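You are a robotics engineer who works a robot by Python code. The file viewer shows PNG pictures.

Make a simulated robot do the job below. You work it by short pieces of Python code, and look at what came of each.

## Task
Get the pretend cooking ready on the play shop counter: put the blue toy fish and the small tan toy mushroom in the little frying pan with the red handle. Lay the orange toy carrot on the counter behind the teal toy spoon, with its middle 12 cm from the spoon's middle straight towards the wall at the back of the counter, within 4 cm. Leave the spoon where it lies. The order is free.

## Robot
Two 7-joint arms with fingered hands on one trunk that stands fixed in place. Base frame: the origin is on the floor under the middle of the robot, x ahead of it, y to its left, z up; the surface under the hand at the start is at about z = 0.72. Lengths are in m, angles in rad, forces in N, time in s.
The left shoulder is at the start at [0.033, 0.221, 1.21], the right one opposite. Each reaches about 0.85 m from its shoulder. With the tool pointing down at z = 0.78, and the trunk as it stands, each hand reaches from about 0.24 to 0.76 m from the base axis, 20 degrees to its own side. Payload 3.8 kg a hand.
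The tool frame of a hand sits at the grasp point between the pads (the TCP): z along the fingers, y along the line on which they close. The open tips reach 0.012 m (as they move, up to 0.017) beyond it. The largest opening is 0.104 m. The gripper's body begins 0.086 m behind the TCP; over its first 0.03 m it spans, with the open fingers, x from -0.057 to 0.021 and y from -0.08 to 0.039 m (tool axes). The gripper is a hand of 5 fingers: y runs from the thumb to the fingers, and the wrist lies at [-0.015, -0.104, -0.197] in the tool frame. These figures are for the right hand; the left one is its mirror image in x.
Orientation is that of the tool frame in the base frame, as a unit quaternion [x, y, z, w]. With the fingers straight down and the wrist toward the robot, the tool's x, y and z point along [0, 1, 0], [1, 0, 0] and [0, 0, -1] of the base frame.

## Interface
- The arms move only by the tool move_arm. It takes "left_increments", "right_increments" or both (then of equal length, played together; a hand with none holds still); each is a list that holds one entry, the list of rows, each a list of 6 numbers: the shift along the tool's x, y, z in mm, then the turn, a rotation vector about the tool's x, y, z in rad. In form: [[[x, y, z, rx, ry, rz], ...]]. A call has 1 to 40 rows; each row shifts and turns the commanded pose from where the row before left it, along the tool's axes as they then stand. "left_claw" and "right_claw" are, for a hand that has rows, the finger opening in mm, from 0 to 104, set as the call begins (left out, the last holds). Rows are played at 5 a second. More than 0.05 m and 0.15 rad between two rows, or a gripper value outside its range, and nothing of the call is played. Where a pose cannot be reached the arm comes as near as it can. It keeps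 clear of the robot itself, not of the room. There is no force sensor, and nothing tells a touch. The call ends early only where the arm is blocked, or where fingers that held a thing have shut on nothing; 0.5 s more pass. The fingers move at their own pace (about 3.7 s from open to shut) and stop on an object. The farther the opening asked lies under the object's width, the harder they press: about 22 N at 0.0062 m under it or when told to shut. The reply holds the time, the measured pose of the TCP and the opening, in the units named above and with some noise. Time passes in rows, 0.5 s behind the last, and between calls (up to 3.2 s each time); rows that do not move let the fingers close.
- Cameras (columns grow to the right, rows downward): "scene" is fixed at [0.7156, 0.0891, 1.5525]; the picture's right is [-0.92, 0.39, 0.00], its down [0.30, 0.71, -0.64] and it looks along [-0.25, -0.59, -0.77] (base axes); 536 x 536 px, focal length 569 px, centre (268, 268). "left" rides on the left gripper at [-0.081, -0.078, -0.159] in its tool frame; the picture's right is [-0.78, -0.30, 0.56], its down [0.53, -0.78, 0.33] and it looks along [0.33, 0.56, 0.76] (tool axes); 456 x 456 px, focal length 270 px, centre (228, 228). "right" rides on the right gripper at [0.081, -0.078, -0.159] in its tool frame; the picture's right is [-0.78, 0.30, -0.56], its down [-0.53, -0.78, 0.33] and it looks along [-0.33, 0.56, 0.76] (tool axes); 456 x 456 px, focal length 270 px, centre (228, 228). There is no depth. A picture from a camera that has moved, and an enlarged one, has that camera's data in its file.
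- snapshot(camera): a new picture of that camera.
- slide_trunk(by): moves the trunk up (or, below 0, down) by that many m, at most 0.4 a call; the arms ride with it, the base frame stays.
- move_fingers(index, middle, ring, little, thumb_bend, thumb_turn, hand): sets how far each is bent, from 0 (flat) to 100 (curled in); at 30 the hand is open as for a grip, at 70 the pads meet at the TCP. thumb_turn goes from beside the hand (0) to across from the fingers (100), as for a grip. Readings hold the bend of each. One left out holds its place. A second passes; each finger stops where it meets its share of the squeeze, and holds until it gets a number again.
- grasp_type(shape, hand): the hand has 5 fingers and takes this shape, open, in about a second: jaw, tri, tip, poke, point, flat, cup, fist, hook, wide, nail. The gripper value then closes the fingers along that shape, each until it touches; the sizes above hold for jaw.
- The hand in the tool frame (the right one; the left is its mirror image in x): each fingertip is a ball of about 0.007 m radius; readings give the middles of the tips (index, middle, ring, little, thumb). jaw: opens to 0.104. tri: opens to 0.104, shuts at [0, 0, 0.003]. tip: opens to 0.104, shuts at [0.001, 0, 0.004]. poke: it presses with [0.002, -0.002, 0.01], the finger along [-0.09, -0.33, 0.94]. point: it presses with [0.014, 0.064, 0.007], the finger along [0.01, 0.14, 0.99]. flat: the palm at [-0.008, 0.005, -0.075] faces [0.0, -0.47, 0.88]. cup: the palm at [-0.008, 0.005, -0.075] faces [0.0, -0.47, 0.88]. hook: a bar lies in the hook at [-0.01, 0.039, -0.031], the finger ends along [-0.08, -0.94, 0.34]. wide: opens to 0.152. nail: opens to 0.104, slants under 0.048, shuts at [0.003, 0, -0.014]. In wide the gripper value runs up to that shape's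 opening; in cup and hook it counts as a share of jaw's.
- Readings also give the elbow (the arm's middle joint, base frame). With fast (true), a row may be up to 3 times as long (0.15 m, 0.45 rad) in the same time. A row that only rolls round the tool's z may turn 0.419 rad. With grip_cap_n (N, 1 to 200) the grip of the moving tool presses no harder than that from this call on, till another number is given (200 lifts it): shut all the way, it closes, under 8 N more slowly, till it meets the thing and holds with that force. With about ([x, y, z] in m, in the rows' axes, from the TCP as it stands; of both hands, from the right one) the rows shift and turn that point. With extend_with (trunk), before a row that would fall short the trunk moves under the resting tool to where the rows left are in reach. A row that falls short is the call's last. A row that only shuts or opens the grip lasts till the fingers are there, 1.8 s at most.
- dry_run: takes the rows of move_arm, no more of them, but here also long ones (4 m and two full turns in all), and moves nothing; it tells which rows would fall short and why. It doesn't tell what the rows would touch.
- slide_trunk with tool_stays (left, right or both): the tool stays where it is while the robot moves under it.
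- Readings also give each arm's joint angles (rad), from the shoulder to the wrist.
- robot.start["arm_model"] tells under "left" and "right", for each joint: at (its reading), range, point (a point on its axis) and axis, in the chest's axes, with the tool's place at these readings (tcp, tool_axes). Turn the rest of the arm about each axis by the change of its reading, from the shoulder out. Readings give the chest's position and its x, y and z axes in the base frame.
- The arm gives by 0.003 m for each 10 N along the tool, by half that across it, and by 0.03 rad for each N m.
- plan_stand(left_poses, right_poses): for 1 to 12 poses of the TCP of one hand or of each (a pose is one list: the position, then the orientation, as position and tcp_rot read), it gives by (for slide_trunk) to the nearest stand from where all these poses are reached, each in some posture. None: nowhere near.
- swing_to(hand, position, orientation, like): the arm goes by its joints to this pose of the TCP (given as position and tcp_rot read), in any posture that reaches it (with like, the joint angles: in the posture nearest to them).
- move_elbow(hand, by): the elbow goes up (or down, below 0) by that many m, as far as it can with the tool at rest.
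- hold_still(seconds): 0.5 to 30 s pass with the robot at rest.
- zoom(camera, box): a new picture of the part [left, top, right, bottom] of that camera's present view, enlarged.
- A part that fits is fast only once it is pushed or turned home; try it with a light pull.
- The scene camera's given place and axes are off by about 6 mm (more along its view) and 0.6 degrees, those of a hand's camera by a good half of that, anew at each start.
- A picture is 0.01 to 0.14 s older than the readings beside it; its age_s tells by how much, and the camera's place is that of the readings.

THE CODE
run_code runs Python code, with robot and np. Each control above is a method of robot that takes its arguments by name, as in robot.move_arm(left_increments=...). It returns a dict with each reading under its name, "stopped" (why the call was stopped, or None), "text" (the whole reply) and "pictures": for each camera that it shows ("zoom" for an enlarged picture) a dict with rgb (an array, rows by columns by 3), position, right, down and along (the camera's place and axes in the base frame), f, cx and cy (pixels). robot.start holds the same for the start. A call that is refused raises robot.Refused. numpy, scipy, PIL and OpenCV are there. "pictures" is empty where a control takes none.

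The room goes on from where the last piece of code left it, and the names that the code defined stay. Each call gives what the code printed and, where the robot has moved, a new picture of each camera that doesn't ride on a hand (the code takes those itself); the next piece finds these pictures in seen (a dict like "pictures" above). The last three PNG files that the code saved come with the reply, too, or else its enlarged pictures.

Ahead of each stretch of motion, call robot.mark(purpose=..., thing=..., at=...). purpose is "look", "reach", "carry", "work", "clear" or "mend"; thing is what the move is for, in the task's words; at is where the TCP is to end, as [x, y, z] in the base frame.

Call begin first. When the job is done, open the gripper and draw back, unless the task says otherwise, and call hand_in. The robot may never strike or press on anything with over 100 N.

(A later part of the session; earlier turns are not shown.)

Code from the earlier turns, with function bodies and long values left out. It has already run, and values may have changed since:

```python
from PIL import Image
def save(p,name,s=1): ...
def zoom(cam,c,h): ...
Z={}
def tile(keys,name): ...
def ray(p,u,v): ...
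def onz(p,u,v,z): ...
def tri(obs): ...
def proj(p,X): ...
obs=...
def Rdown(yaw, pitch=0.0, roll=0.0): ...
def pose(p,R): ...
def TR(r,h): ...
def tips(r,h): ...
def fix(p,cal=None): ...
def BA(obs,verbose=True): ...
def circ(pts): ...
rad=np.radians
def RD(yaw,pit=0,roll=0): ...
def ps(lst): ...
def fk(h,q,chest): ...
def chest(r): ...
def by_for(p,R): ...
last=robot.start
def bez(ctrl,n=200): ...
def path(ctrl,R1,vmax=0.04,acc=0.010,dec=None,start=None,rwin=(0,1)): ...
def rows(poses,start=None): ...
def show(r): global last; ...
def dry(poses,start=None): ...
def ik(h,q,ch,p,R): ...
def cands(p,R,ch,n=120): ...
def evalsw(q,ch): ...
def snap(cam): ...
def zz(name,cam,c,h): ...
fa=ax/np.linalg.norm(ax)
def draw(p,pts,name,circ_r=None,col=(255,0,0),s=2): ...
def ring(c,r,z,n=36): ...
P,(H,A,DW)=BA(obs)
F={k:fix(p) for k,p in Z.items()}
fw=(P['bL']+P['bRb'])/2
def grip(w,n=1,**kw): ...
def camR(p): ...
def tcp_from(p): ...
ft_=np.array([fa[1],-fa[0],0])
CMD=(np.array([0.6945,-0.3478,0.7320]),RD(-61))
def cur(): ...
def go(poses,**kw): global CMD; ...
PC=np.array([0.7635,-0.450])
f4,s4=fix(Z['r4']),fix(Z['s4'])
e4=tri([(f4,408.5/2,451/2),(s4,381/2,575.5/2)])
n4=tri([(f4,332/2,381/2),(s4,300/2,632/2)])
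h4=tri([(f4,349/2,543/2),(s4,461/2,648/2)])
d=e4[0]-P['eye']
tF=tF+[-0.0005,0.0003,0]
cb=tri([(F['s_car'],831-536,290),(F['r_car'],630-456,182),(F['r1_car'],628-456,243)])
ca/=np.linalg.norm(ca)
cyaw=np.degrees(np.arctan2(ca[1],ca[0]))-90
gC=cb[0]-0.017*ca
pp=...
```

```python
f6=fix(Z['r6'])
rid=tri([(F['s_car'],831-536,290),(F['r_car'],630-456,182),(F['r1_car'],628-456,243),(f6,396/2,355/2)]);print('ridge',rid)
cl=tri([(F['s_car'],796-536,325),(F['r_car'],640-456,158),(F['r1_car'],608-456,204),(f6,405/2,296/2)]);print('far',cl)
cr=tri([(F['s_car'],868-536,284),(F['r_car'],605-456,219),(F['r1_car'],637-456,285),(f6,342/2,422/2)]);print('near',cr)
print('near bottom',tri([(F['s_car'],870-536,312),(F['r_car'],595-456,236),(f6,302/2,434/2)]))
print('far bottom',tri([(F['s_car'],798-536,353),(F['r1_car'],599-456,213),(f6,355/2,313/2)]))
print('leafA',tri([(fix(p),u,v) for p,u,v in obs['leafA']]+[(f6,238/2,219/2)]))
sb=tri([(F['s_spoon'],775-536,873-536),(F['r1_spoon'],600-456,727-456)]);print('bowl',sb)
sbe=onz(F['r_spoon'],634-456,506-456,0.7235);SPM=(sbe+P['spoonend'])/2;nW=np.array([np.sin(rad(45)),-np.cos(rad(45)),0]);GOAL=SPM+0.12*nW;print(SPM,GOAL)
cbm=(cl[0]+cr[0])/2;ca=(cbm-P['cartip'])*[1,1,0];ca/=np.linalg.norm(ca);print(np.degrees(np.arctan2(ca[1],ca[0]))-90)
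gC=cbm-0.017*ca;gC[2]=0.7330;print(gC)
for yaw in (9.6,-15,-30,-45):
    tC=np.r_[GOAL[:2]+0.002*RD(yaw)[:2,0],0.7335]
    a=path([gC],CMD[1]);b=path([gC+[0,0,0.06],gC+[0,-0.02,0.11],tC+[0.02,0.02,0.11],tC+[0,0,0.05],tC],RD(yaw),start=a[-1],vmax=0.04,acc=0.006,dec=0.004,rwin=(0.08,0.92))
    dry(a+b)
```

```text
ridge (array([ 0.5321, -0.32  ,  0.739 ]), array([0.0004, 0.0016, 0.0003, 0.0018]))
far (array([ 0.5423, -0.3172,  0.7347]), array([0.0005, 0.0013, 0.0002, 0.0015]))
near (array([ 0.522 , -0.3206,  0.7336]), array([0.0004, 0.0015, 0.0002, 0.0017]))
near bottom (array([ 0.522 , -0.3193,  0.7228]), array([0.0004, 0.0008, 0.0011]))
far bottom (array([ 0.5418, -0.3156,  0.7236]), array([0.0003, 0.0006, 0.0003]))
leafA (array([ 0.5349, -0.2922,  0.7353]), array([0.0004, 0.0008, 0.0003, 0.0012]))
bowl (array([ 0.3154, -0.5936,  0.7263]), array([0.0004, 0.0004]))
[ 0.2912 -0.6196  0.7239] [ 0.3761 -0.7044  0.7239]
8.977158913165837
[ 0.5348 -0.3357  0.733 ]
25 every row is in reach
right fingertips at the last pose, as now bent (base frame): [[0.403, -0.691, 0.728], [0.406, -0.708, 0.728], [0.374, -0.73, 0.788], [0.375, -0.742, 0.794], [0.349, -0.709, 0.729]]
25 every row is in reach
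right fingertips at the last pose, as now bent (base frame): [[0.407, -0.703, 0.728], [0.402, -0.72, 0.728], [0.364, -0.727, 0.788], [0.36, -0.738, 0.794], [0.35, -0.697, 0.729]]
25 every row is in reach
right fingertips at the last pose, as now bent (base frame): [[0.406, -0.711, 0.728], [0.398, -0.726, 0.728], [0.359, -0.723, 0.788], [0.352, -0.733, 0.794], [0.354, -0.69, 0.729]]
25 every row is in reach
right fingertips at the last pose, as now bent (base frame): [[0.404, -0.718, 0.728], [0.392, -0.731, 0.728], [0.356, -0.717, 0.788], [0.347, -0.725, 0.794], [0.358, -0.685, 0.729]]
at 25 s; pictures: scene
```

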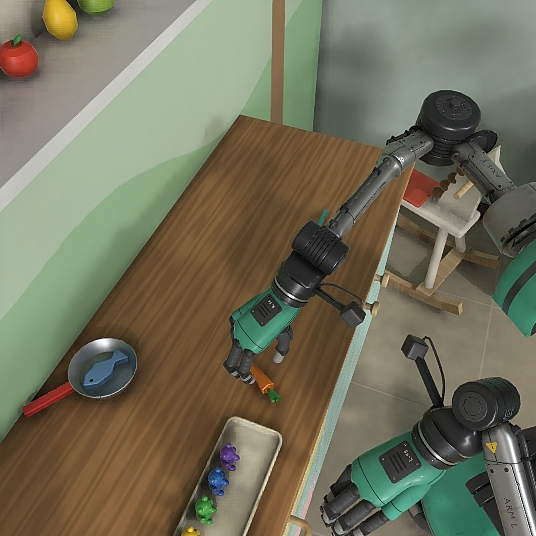

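```python
gC=gC+[0.001,0,0]
go(path([gC],CMD[1],vmax=0.02,acc=0.008,dec=0.003))
if last['stopped'] is None: grip(0,grip_cap_n=10)
zz('r7','right',(210,265),75);save(Z['r7'],'a.png',2);print(tcp_from(Z['r7'])[0])
for yaw in (-30,-45):
    tC=np.r_[GOAL[:2]+0.005*RD(yaw)[:2,0],0.7335]
    b=path([gC+[0,0,0.06],gC+[0,-0.02,0.11],tC+[0.02,0.02,0.11],tC+[0,0,0.05],tC],RD(yaw),vmax=0.05,acc=0.05,dec=0.05)
    c=path([tC+[0,0,0.08],[0.394,-0.5,0.83],[0.394,-0.5,0.745]],RD(-20),start=b[-1],vmax=0.05,acc=0.05)
    d=path([[0.394,-0.5,0.83],[0.762,-0.48,0.83],[0.762,-0.48,0.748]],RD(-8),start=c[-1],vmax=0.05,acc=0.05)
    dry(b+c+d)
```

```text
stopped None t 26.4 p [ 0.5366 -0.3366  0.732 ] yaw 9.8 z [-0.0013 -0.0015 -1.    ] w 0.0416
 tips [[0.0086, 0.0282, 0.004], [-0.0086, 0.0279, 0.0033], [-0.0242, -0.0067, -0.0561], [-0.0371, -0.0082, -0.0627], [0.0011, -0.0277, 0.0035]] bend [54.0, 54.0, 95.0, 96.0, 54.0, 100.0]
 q [0.915, 1.716, -0.581, 2.196, 1.319, -0.834, 0.51] elbow [0.1353, -0.5126, 0.9789] chest [0.0965, -0.0006, 0.9583] left [0.4883, -0.0959, 0.797]
 cmd [ 0.5358 -0.3357  0.733 ]
stopped None t 28.5 p [ 0.5354 -0.3375  0.734 ] yaw 9.8 z [-0.0013 -0.0015 -1.    ] w 0.0133
 tips [[0.0092, 0.014, 0.0039], [-0.0091, 0.0117, 0.0033], [-0.025, -0.0074, -0.0611], [-0.0355, -0.0073, -0.0654], [0.0005, -0.0154, 0.0031]] bend [64.0, 67.0, 99.0, 99.0, 64.0, 100.0]
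 q [0.915, 1.717, -0.581, 2.196, 1.321, -0.834, 0.51] elbow [0.1322, -0.5112, 0.979] chest [0.0963, -0.0005, 0.9583] left [0.4881, -0.0959, 0.7971]
[ 0.5363 -0.3364  0.7337]
28 every row is in reach
right fingertips at the last pose, as now bent (base frame): [[0.778, -0.474, 0.744], [0.773, -0.491, 0.745], [0.752, -0.505, 0.809], [0.75, -0.516, 0.814], [0.748, -0.479, 0.745]]
29 every row is in reach
right fingertips at the last pose, as now bent (base frame): [[0.778, -0.474, 0.744], [0.773, -0.491, 0.745], [0.752, -0.505, 0.809], [0.751, -0.516, 0.814], [0.748, -0.479, 0.745]]
at 29 s; pictures: scene, a.png
```

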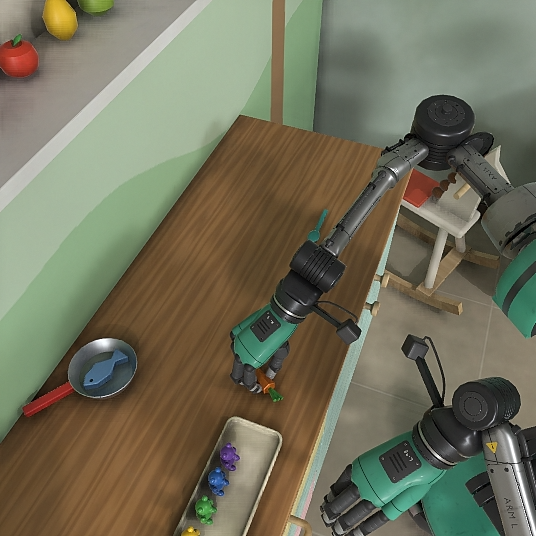

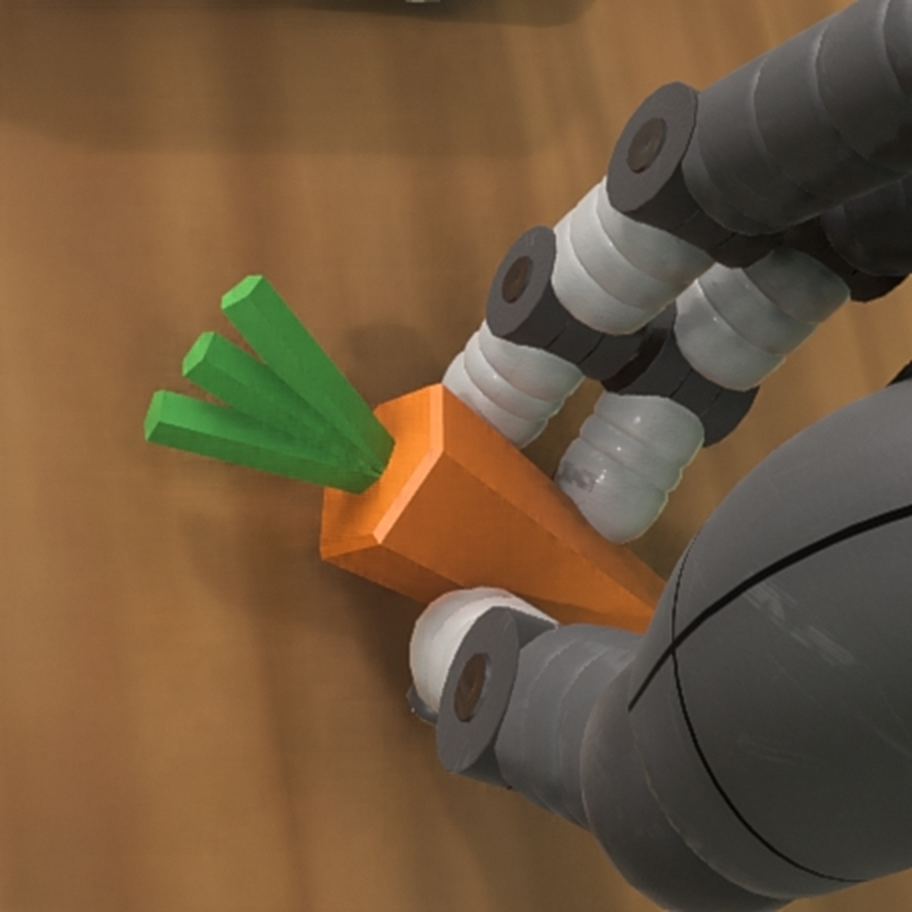

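```python
yC=-35
tC=np.r_[GOAL[:2]+0.005*RD(yC)[:2,0],0.7340]
robot.mark(purpose='carry',thing='orange toy carrot',at=[float(v) for v in tC])
b=path([gC+[0,0,0.05],gC+[0,-0.03,0.09],tC+[0.02,0.03,0.09],tC+[0,0,0.045],tC],RD(yC),vmax=0.04,acc=0.006,dec=0.004,rwin=(0.08,0.92))
print(max(p[2] for p,_ in b))
go(b)
zz('r8','right',(210,265),75);save(Z['r8'],'a.png',2);print(tcp_from(Z['r8'])[0])
zz('s8','scene',(290,205),50);save(Z['s8'],'b.png',2)
```

```text
0.8045962653897979
stopped stopped in row 6 (right hand): the held thing left the tool; the commanded pose is now the measured one t 30.0 p [ 0.5171 -0.3926  0.7892] yaw 7.5 z [ 0.004   0.0045 -1.    ] w 0.0
 tips [[0.009, 0.0048, 0.0038], [-0.009, 0.0043, 0.0048], [-0.0254, -0.0067, -0.0545], [-0.0361, -0.0091, -0.0617], [0.0003, -0.0069, 0.0027]] bend [70.0, 71.0, 95.0, 96.0, 70.0, 100.0]
 q [1.082, 1.946, -0.677, 2.154, 1.658, -0.787, 0.281] elbow [0.0882, -0.5007, 1.0272] chest [0.0961, -0.0005, 0.958] left [0.4878, -0.0959, 0.7975]
 cmd [ 0.5171 -0.3926  0.7892]
[ 0.5156 -0.3912  0.7885]
at 30 s; pictures: scene, a.png, b.png
```

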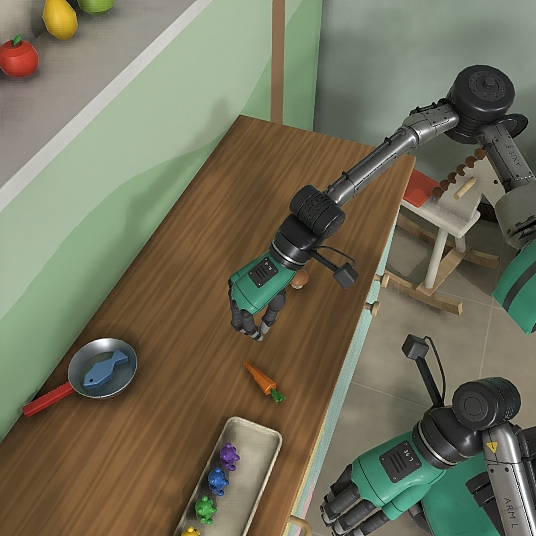

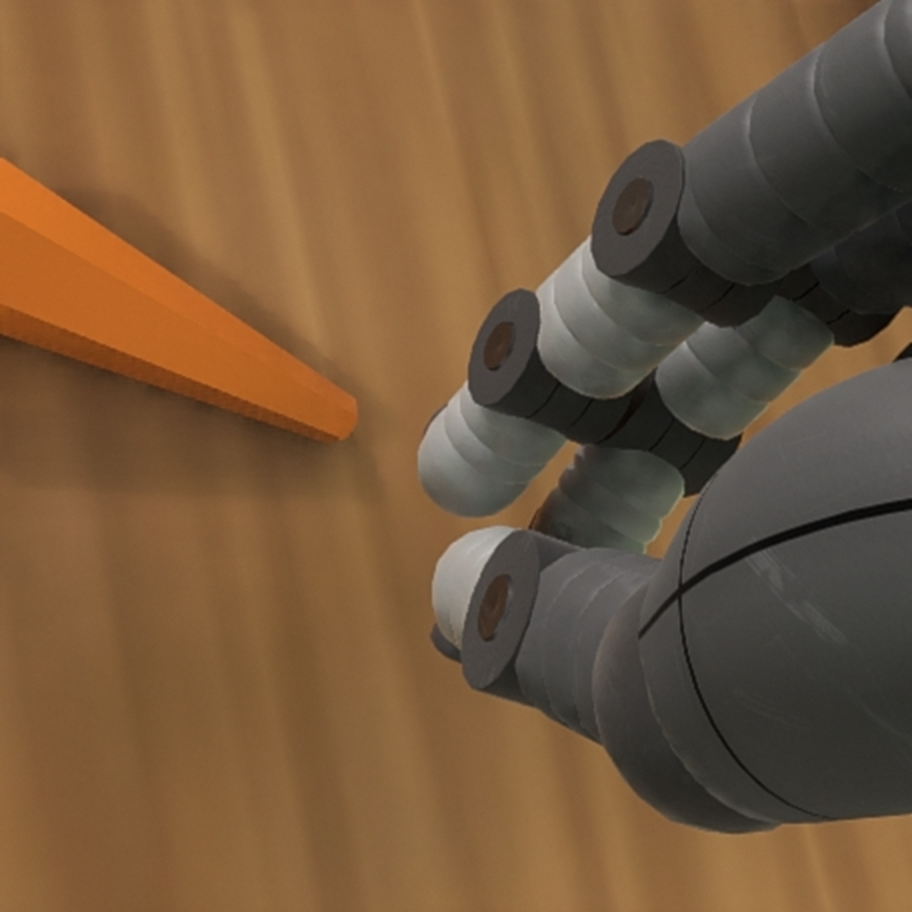

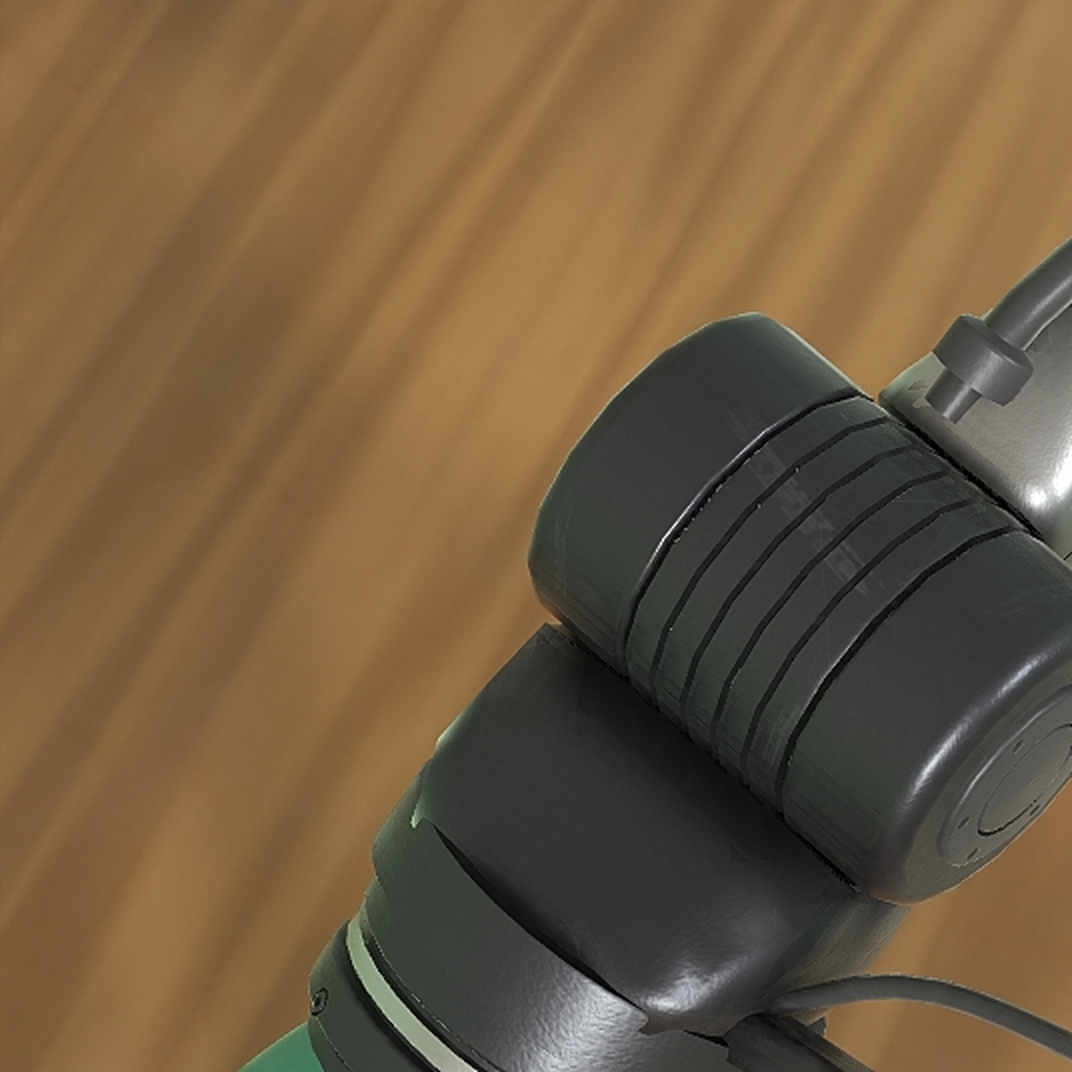

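```python
zz('s9','scene',(264,381),40);zz('r9','right',(140,232),62)
tile(['s9','r9'],'a.png');im=Image.open('a.png');im.resize((im.width*3//2,im.height*3//2),Image.LANCZOS).save('a.png')
save(Z['s9'],'b.png',2);save(Z['r9'],'c.png',2)
print(last['text'])
```

```text
time: 30.0
left_position: [0.4878, -0.0959, 0.7975]
left_tcp_rot: [0.707, 0.707, -0.002, 0.0]
left_gripper_width: 0.1039
left_shape: jaw
left_bend: [30.0, 30.0, 30.0, 30.0, 30.0, 97.0]
left_fingertips: [[-0.0064, 0.0579, 0.0027], [0.0111, 0.0582, 0.0044], [0.028, 0.0596, -0.0001], [0.0434, 0.057, -0.019], [-0.0007, -0.0595, 0.0026]]
left_joint angles: [1.681, 0.084, -1.187, 1.958, 0.674, -2.035, 1.449]
left_elbow: [0.4073, 0.2177, 0.8646]
right_position: [0.5171, -0.3926, 0.7892]
right_tcp_rot: [0.66, 0.752, 0.003, 0.0]
right_gripper_width: 0.0
right_shape: tri
right_bend: [70.0, 71.0, 95.0, 96.0, 70.0, 100.0]
right_fingertips: [[0.009, 0.0048, 0.0038], [-0.009, 0.0043, 0.0048], [-0.0254, -0.0067, -0.0545], [-0.0361, -0.0091, -0.0617], [0.0003, -0.0069, 0.0027]]
right_joint angles: [1.082, 1.946, -0.677, 2.154, 1.658, -0.787, 0.281]
right_elbow: [0.0882, -0.5007, 1.0272]
right joints allow a turn about the tool's z of: [1.222, -1.92]
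trunk travel left (down, up): [-0.055, 0.402]
chest position: [0.0961, -0.0005, 0.958]
chest axes: [[0.91, 0.0002, -0.4145], [-0.0001, 1.0, 0.0001], [0.4145, -0.0001, 0.91]]
stopped in row 6 (right hand): the held thing left the tool; the commanded pose is now the measured one
at 30 s; pictures: a.png, b.png, c.png
```

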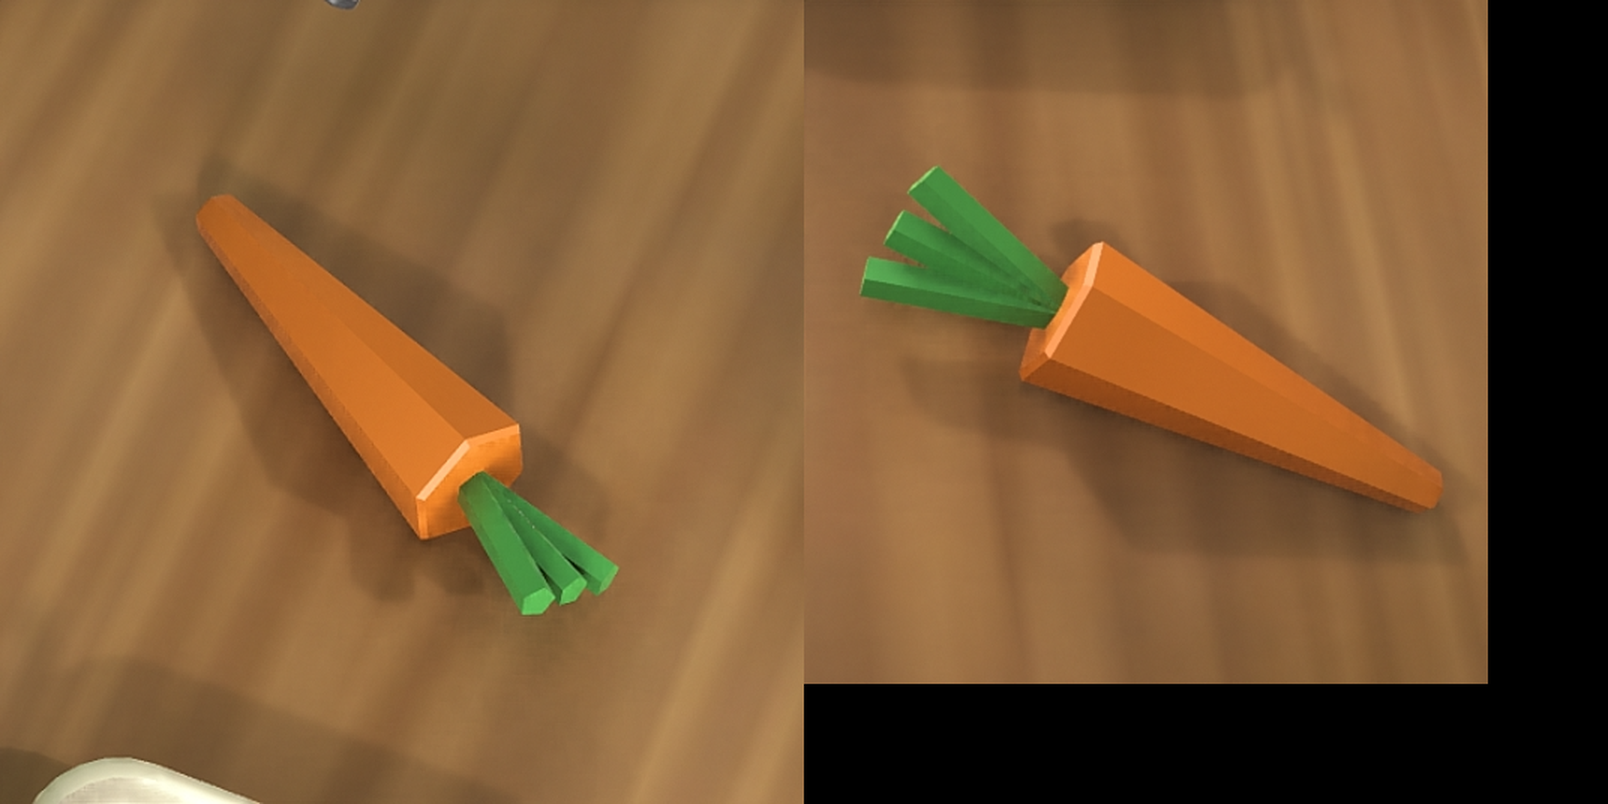

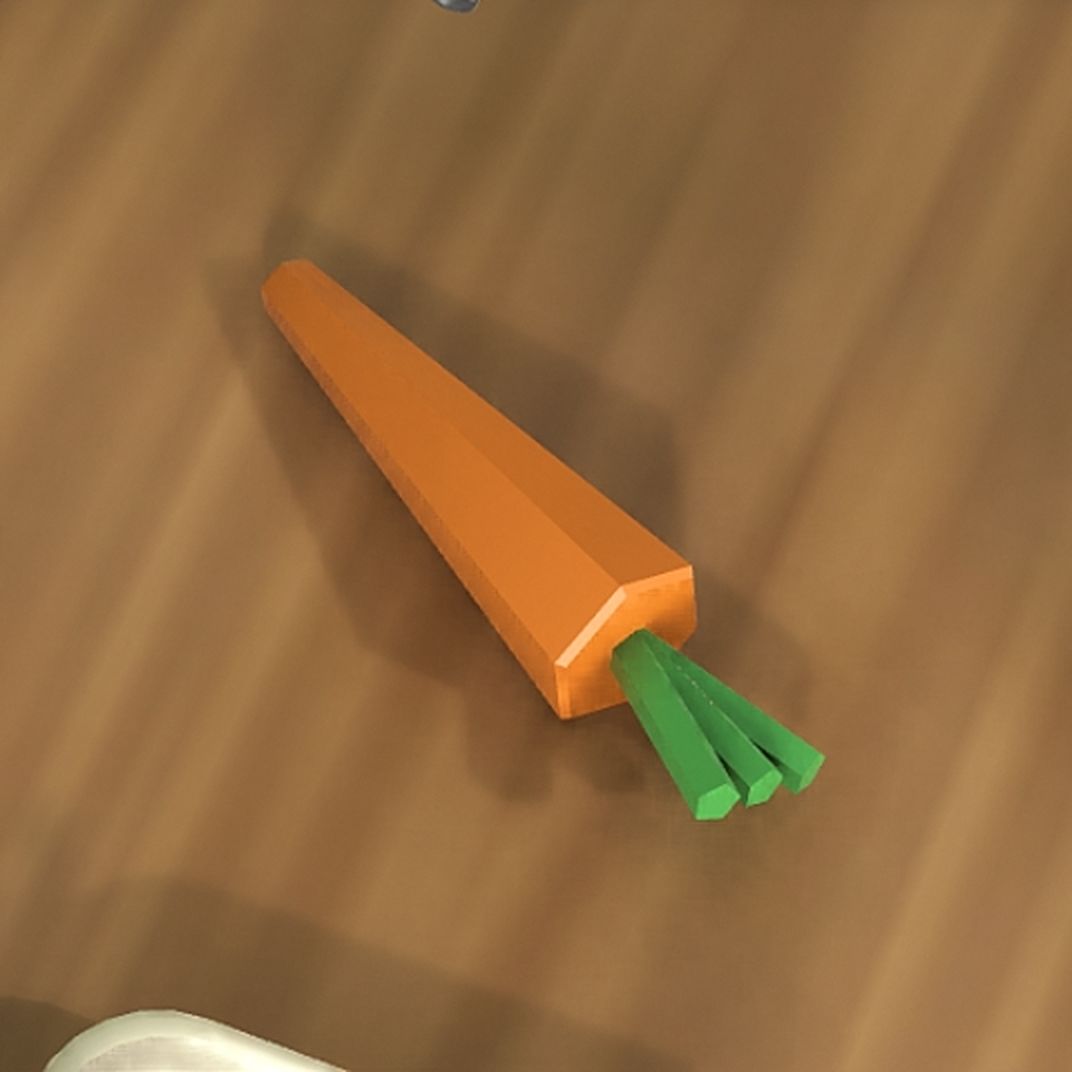

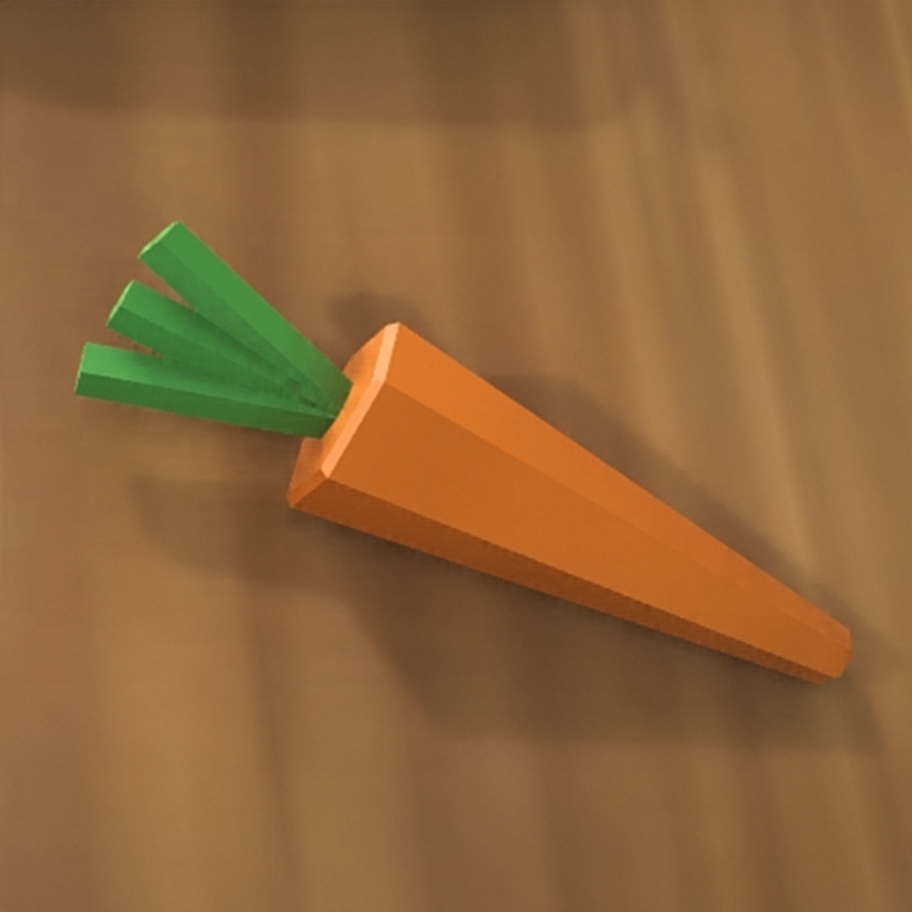

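```python
s9,r9=fix(Z['s9']),fix(Z['r9'])
cl=tri([(s9,556/2,662/2),(r9,398/2,322/2)]);cr=tri([(s9,692/2,566/2),(r9,328/2,476/2)]);rid=tri([(s9,621/2,587/2),(r9,385/2,380/2)]);ct=tri([(s9,285/2,280/2),(r9,838/2,655/2)])
print(cl,cr,rid,ct)
cbm=(cl[0]+cr[0])/2;ca=(cbm-ct[0])*[1,1,0];ca/=np.linalg.norm(ca);cyaw=np.degrees(np.arctan2(ca[1],ca[0]))-90
gC=cbm-0.0145*ca;gC[2]=0.7300;print(gC,cyaw)
print('by hand cam',(onz(r9,398/2,322/2,0.7335)+onz(r9,328/2,476/2,0.7335))/2,cbm)
CMD=((CMD[0]+tcp_from(Z['r9'])[0])/2,CMD[1])
robot.mark(purpose='mend',thing='orange toy carrot',at=[float(v) for v in gC])
pp=path([gC+[0,-0.005,0.06],gC+[0,0,0.05],gC+[0,0,0.03],gC],RD(cyaw),vmax=0.013,acc=0.006,dec=0.002)
print(np.array([p for p,_ in pp]))
go(pp,right_claw=38)
zz('r10','right',(210,265),75);save(Z['r10'],'a.png',2);print(tcp_from(Z['r10'])[0],fk('right',last['right_joint angles'],chest(last))[0])
zz('s10','scene',(264,375),40);save(Z['s10'],'b.png',2)
print('earlier fk',fk('right',[0.915,1.716,-0.581,2.196,1.319,-0.834,0.51],(np.array([0.0965,-0.0006,0.9583]),chest(last)[1]))[0],last['chest axes'])
```

```text
(array([ 0.5388, -0.3144,  0.7342]), array([0.0004, 0.0004])) (array([ 0.5189, -0.3198,  0.7341]), array([0.0005, 0.0005])) (array([ 0.5292, -0.3177,  0.7401]), array([0.0005, 0.0005])) (array([ 0.5466, -0.3824,  0.7223]), array([0.0007, 0.0007]))
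[ 0.5326 -0.3311  0.73  ] 15.190505458247841
by hand cam [ 0.5295 -0.3175  0.7335] [ 0.5288 -0.3171  0.7342]
[[ 0.5172 -0.389   0.7889]
 [ 0.5196 -0.3808  0.7889]
 [ 0.5229 -0.3689  0.7884]
 [ 0.5263 -0.357   0.7869]
 [ 0.5293 -0.3455  0.7833]
 [ 0.5316 -0.3364  0.7753]
 [ 0.5324 -0.3325  0.764 ]
 [ 0.5326 -0.3314  0.7538]
 [ 0.5326 -0.3312  0.7453]
 [ 0.5326 -0.3311  0.7387]
 [ 0.5326 -0.3311  0.734 ]
 [ 0.5326 -0.3311  0.7311]
 [ 0.5326 -0.3311  0.73  ]]
stopped None t 32.9 p [ 0.5326 -0.3315  0.7322] yaw 15.1 z [ 0.002 -0.004 -1.   ] w 0.0363
 tips [[0.0093, 0.0259, 0.0033], [-0.0091, 0.0268, 0.0046], [-0.0254, -0.0067, -0.0545], [-0.037, -0.0078, -0.0625], [-0.0006, -0.0262, 0.0028]] bend [55.0, 55.0, 95.0, 97.0, 57.0, 100.0]
 q [0.925, 1.724, -0.599, 2.19, 1.396, -0.801, 0.377] elbow [0.1287, -0.5119, 0.9774] chest [0.0962, -0.0003, 0.9581] left [0.488, -0.0958, 0.7973]
 cmd [ 0.5326 -0.3311  0.73  ]
[ 0.5316 -0.3306  0.7319] [ 0.5225 -0.3314  0.7385]
earlier fk [ 0.5267 -0.3367  0.7404] [[0.91, 0.0, -0.4145], [0.0, 1.0, -0.0001], [0.4145, 0.0001, 0.91]]
at 33 s; pictures: scene, a.png, b.png
```

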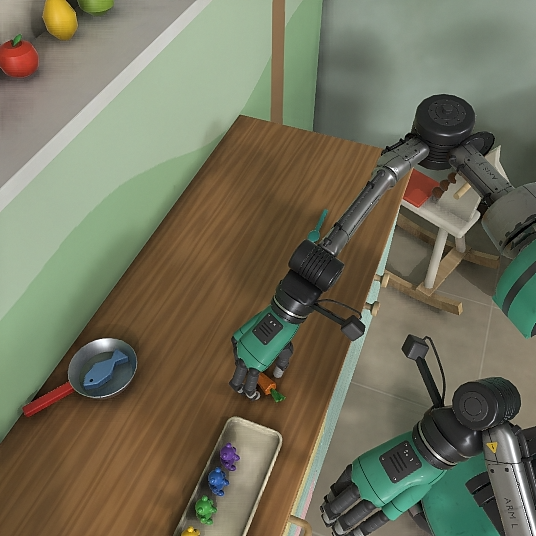

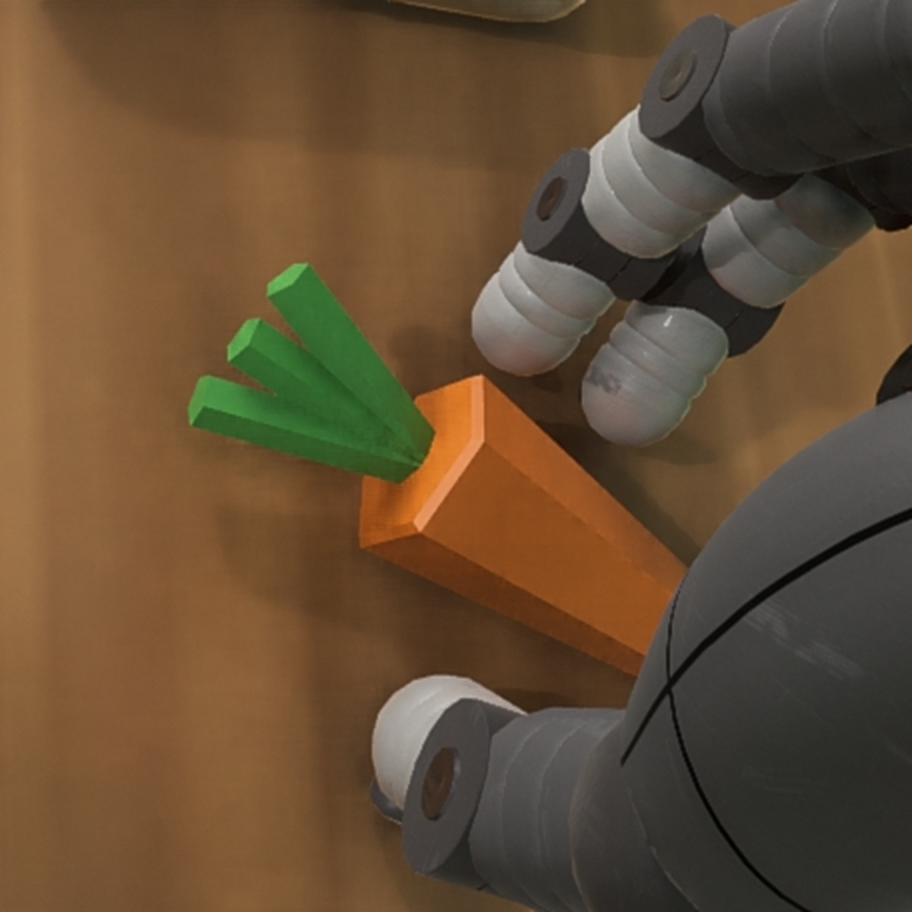

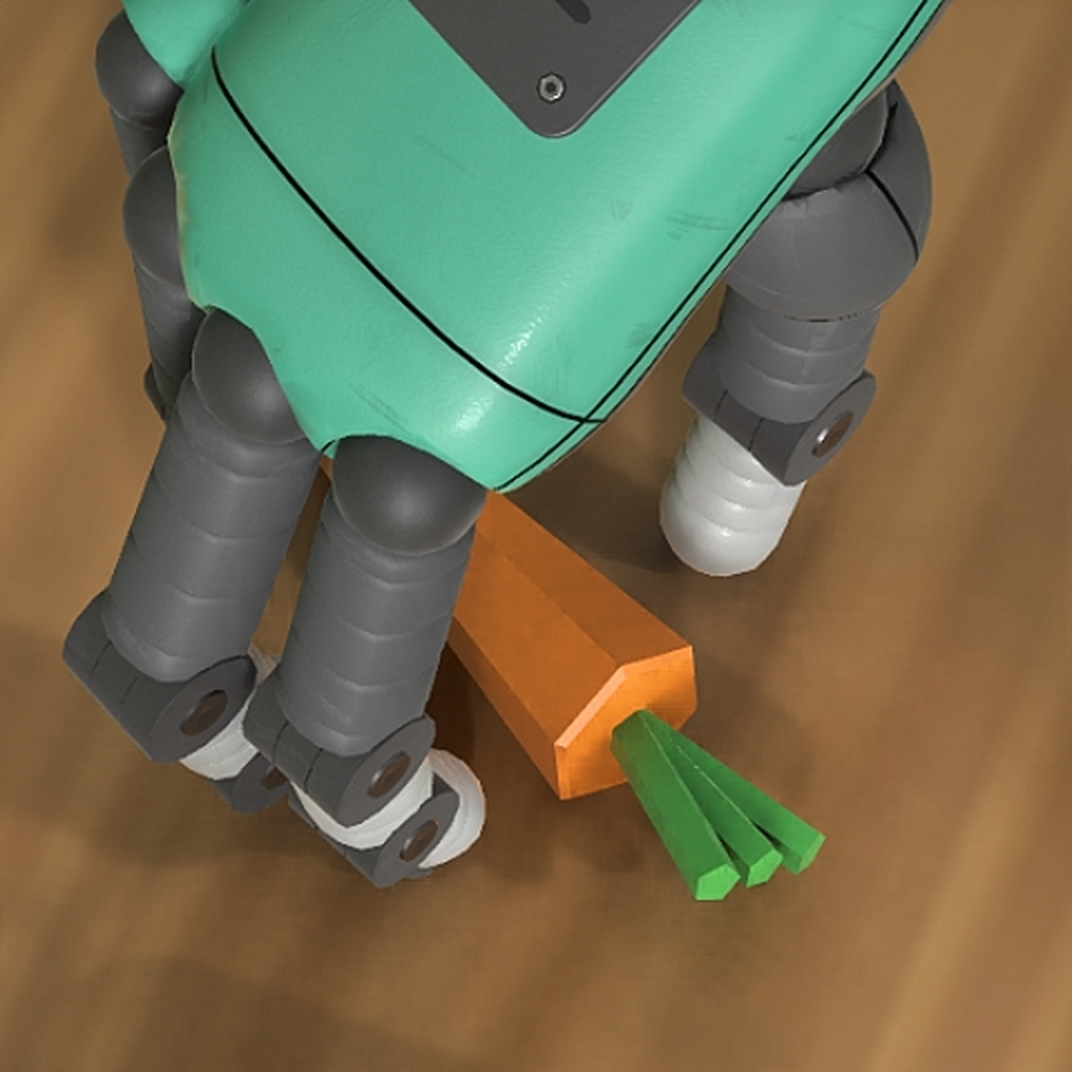

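```python
s10,r10=fix(Z['s10']),fix(Z['r10'])
def T2(a,b): return tri([(s10,a[0]/2,a[1]/2),(r10,b[0]/2,b[1]/2)])
print('thumb',T2((720,517),(443,746)),tips(last,'right')[4])
print('index',T2((428,803),(527,320)),tips(last,'right')[0])
print('near top',T2((692,646),(420,533)));print('near bot',T2((696,703),(361,546)))
print('far top',T2((555,742),(483,375)));print('far bot',T2((561,798),(416,399)));print('ridge',T2((620,667),(484,441)))
```

```text
thumb (array([ 0.5069, -0.3379,  0.7278]), array([0.0004, 0.0004])) [ 0.5075 -0.3389  0.7294]
index (array([ 0.5545, -0.3155,  0.7287]), array([0.0001, 0.0001])) [ 0.5552 -0.3158  0.7289]
near top (array([ 0.519 , -0.3189,  0.7358]), array([0.0003, 0.0003]))
near bot (array([ 0.5189, -0.3176,  0.7239]), array([0.0003, 0.0003]))
far top (array([ 0.5391, -0.3134,  0.736 ]), array([0.0002, 0.0002]))
far bot (array([ 0.5385, -0.3124,  0.723 ]), array([0.0001, 0.0001]))
ridge (array([ 0.5294, -0.3167,  0.7417]), array([0.0002, 0.0002]))
at 33 s; pictures: none, as the robot has not moved
```

```python
gC=gC+[0,0,-0.0012]
go([(gC,CMD[1])]*8,right_claw=0,grip_cap_n=8)
zz('r11','right',(210,265),75);save(Z['r11'],'a.png',2);print(tcp_from(Z['r11'])[0],fk('right',last['right_joint angles'],chest(last))[0])
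zz('s11','scene',(264,375),40);save(Z['s11'],'b.png',2)
```

```text
stopped None t 35.0 p [ 0.5321 -0.3314  0.7324] yaw 15.1 z [-0.0036 -0.0048 -1.    ] w 0.0139
 tips [[0.0094, 0.0124, 0.0027], [-0.0086, 0.01, 0.003], [-0.0252, -0.0068, -0.0588], [-0.0363, -0.0078, -0.0648], [0.0, -0.0204, 0.0033]] bend [66.0, 68.0, 98.0, 99.0, 62.0, 100.0]
 q [0.925, 1.721, -0.595, 2.189, 1.396, -0.808, 0.375] elbow [0.1322, -0.5127, 0.9784] chest [0.0965, -0.0006, 0.9594] left [0.4861, -0.0957, 0.798]
 cmd [ 0.5326 -0.3311  0.7288]
[ 0.5317 -0.3294  0.7313] [ 0.523  -0.3319  0.7406]
at 35 s; pictures: scene, a.png, b.png
```

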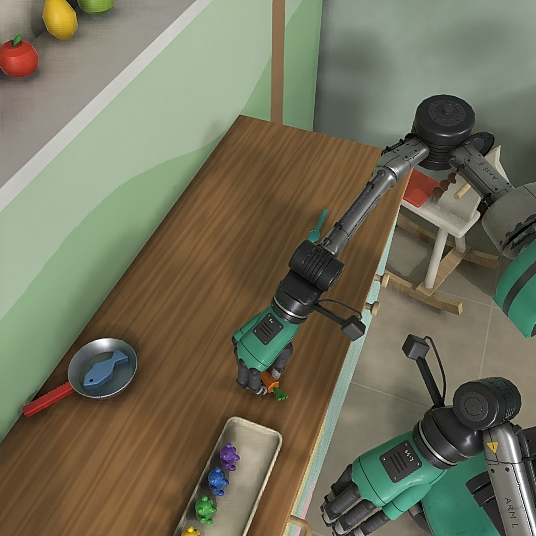

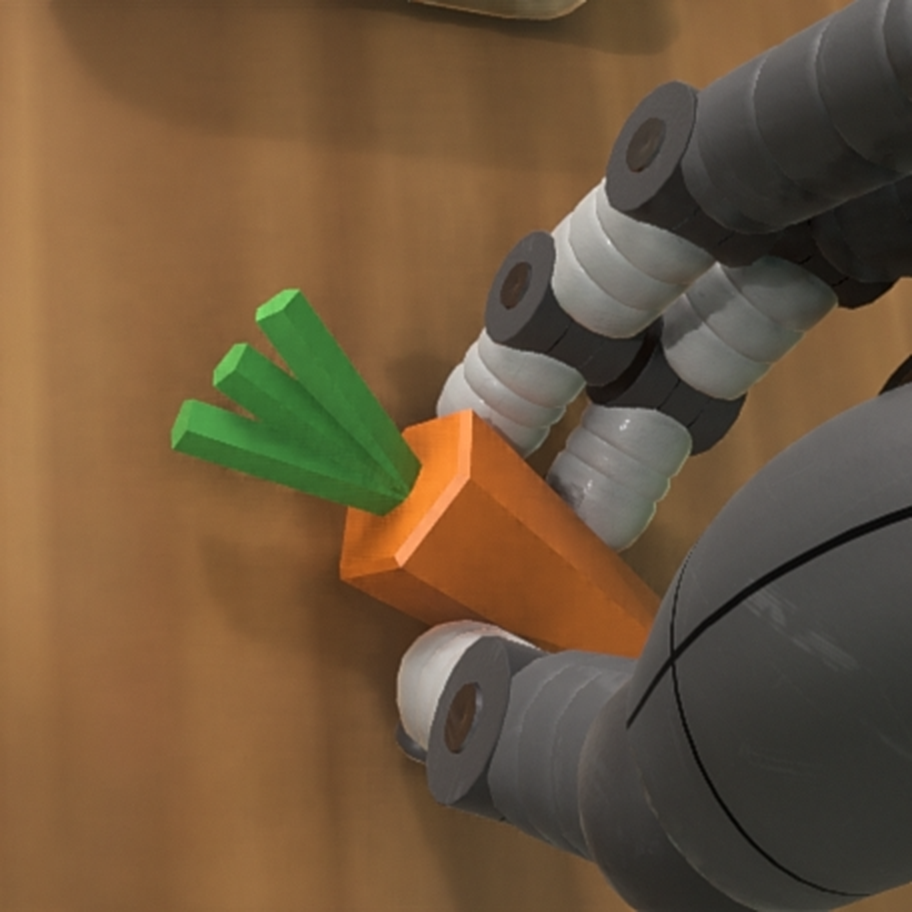

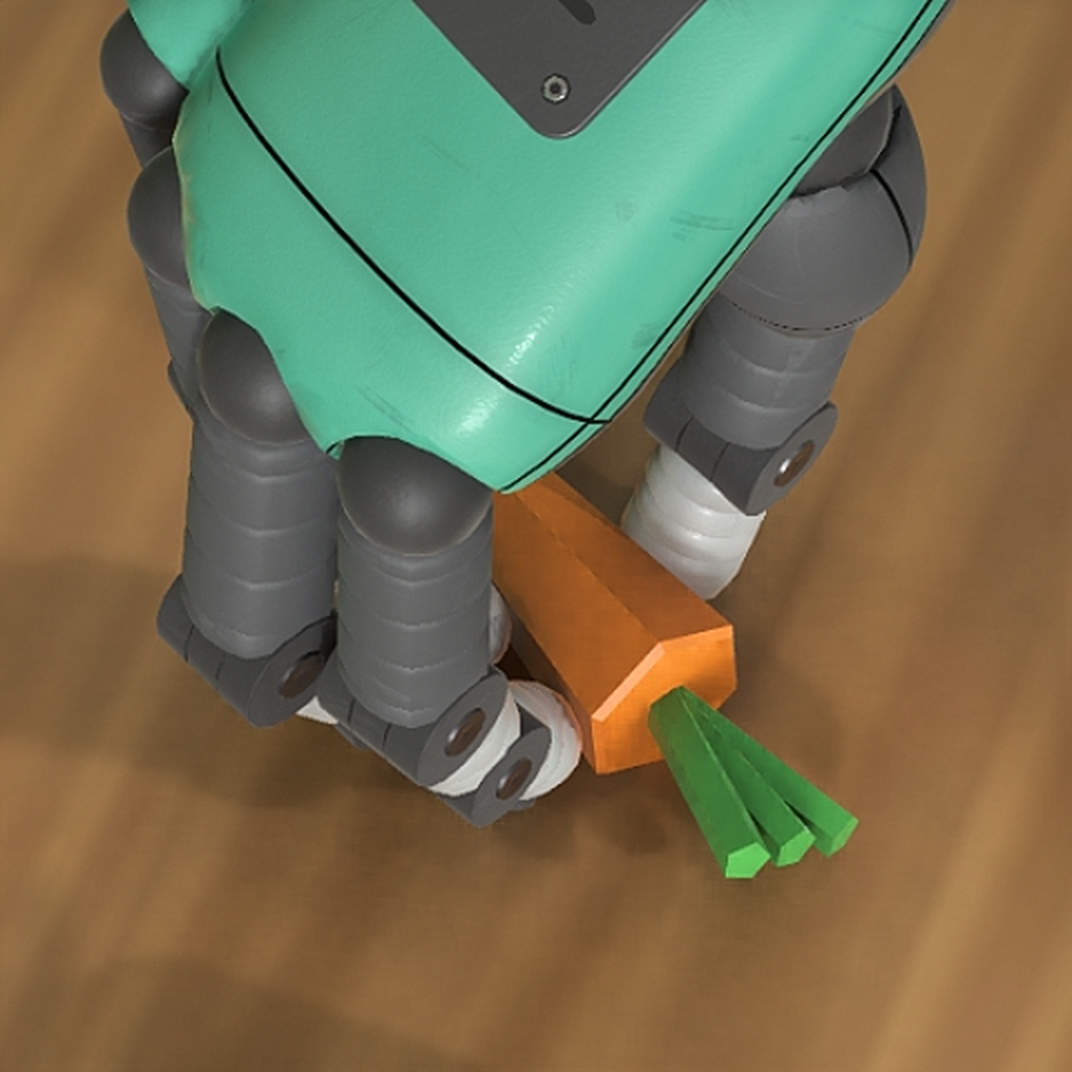

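```python
robot.mark(purpose='carry',thing='orange toy carrot',at=[float(v) for v in tC])
go(path([gC+[0,0,0.026]],CMD[1],vmax=0.007,acc=0.002,dec=0.005))
zz('r12','right',(210,265),75);save(Z['r12'],'a.png',2);print(tcp_from(Z['r12'])[0])
zz('s12','scene',(264,375),40);save(Z['s12'],'b.png',2)
```

```text
stopped None t 36.7 p [ 0.5324 -0.3312  0.7542] yaw 15.1 z [ 0.  0. -1.] w 0.0112
 tips [[0.0094, 0.0125, 0.0043], [-0.0086, 0.0104, 0.0036], [-0.0247, -0.0042, -0.0654], [-0.0373, -0.0061, -0.0701], [0.0001, -0.0188, 0.0037]] bend [65.0, 67.0, 100.0, 100.0, 66.0, 100.0]
 q [0.956, 1.735, -0.559, 2.189, 1.459, -0.852, 0.354] elbow [0.1323, -0.5136, 0.9843] chest [0.0968, -0.0004, 0.9587] left [0.4879, -0.0971, 0.7973]
 cmd [ 0.5326 -0.3311  0.7548]
[ 0.5323 -0.3309  0.7547]
at 37 s; pictures: scene, a.png, b.png
```

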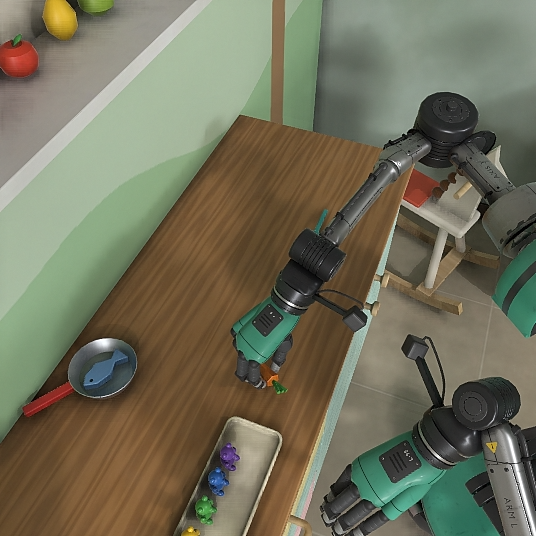

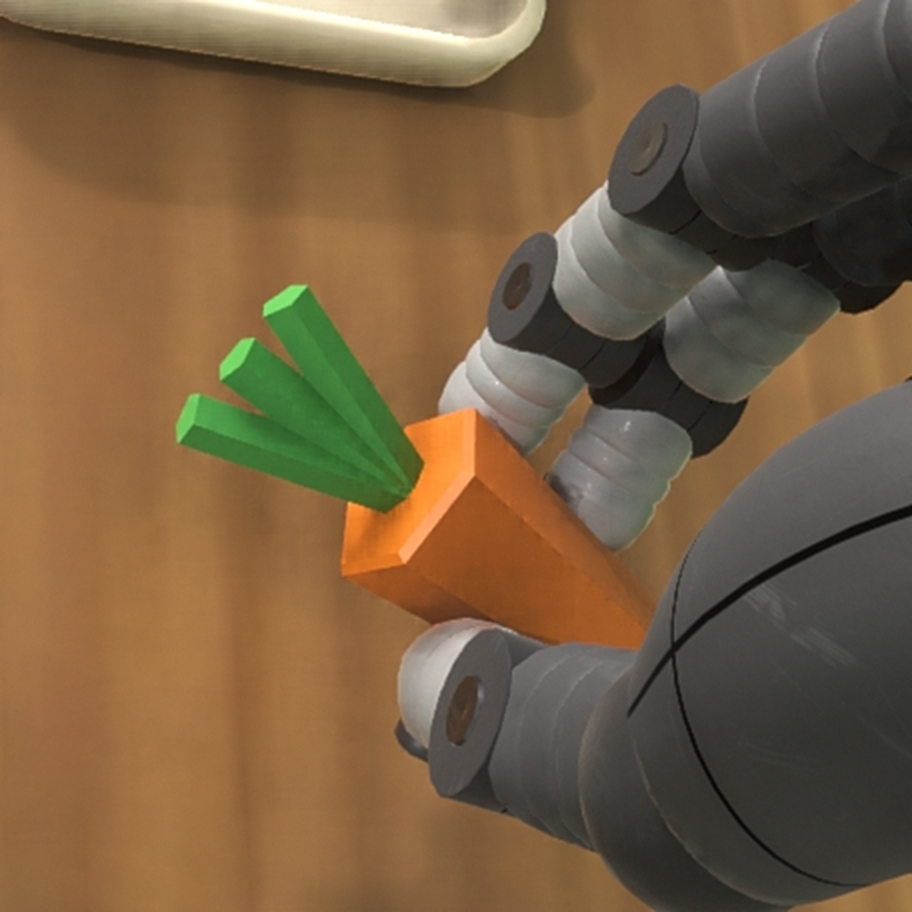

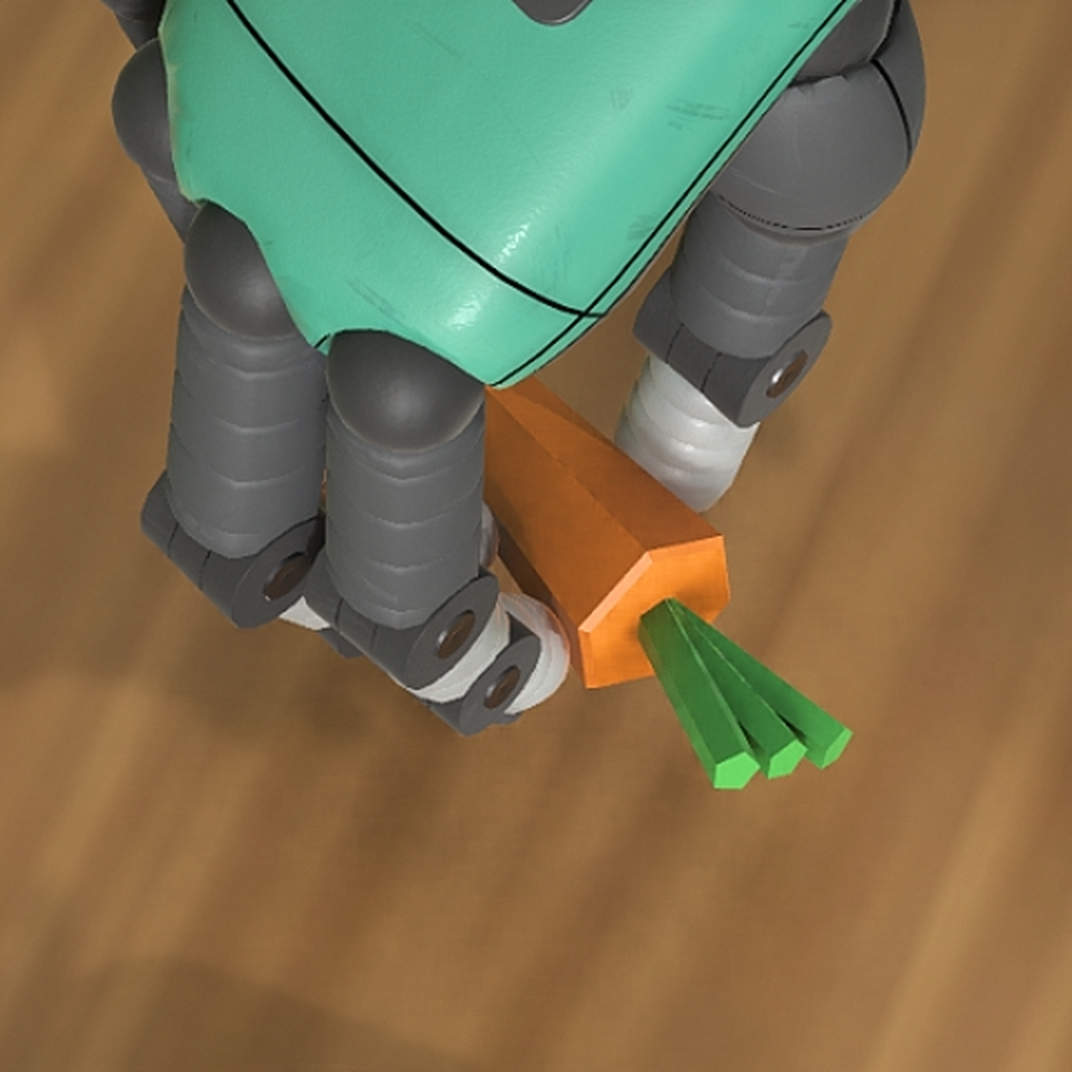

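```python
tC=np.r_[GOAL[:2]+0.008*RD(yC)[:2,0]+0.003*RD(yC)[:2,1],0.7328]
p0=CMD[0]
b=path([p0+[0,-0.005,0.03],p0+[-0.01,-0.08,0.05],tC+[0.025,0.04,0.07],tC+[0,0,0.04],tC],RD(yC),vmax=0.035,acc=0.006,dec=0.003,rwin=(0.03,0.92))
print(max(p[2] for p,_ in b),len(b))
go(b)
zz('r13','right',(210,265),75);save(Z['r13'],'a.png',2);print(tcp_from(Z['r13'])[0])
zz('s13','scene',(290,205),50);save(Z['s13'],'b.png',2)
```

```text
0.7926226478003393 21
stopped None t 41.7 p [ 0.3831 -0.7003  0.7328] yaw -35.2 z [-0.0053 -0.0028 -1.    ] w 0.0116
 tips [[0.0094, 0.0125, 0.0043], [-0.0086, 0.0104, 0.0036], [-0.0247, -0.0042, -0.0654], [-0.0373, -0.0061, -0.0701], [-0.0018, -0.0186, 0.0038]] bend [65.0, 67.0, 100.0, 100.0, 66.0, 100.0]
 q [1.189, 2.187, -1.274, 1.684, 1.871, -0.513, 0.176] elbow [0.0282, -0.4749, 1.0552] chest [0.0968, -0.0005, 0.9587] left [0.4879, -0.0971, 0.7971]
 cmd [ 0.3831 -0.6996  0.7328]
[ 0.3825 -0.6984  0.7327]
at 42 s; pictures: scene, a.png, b.png
```

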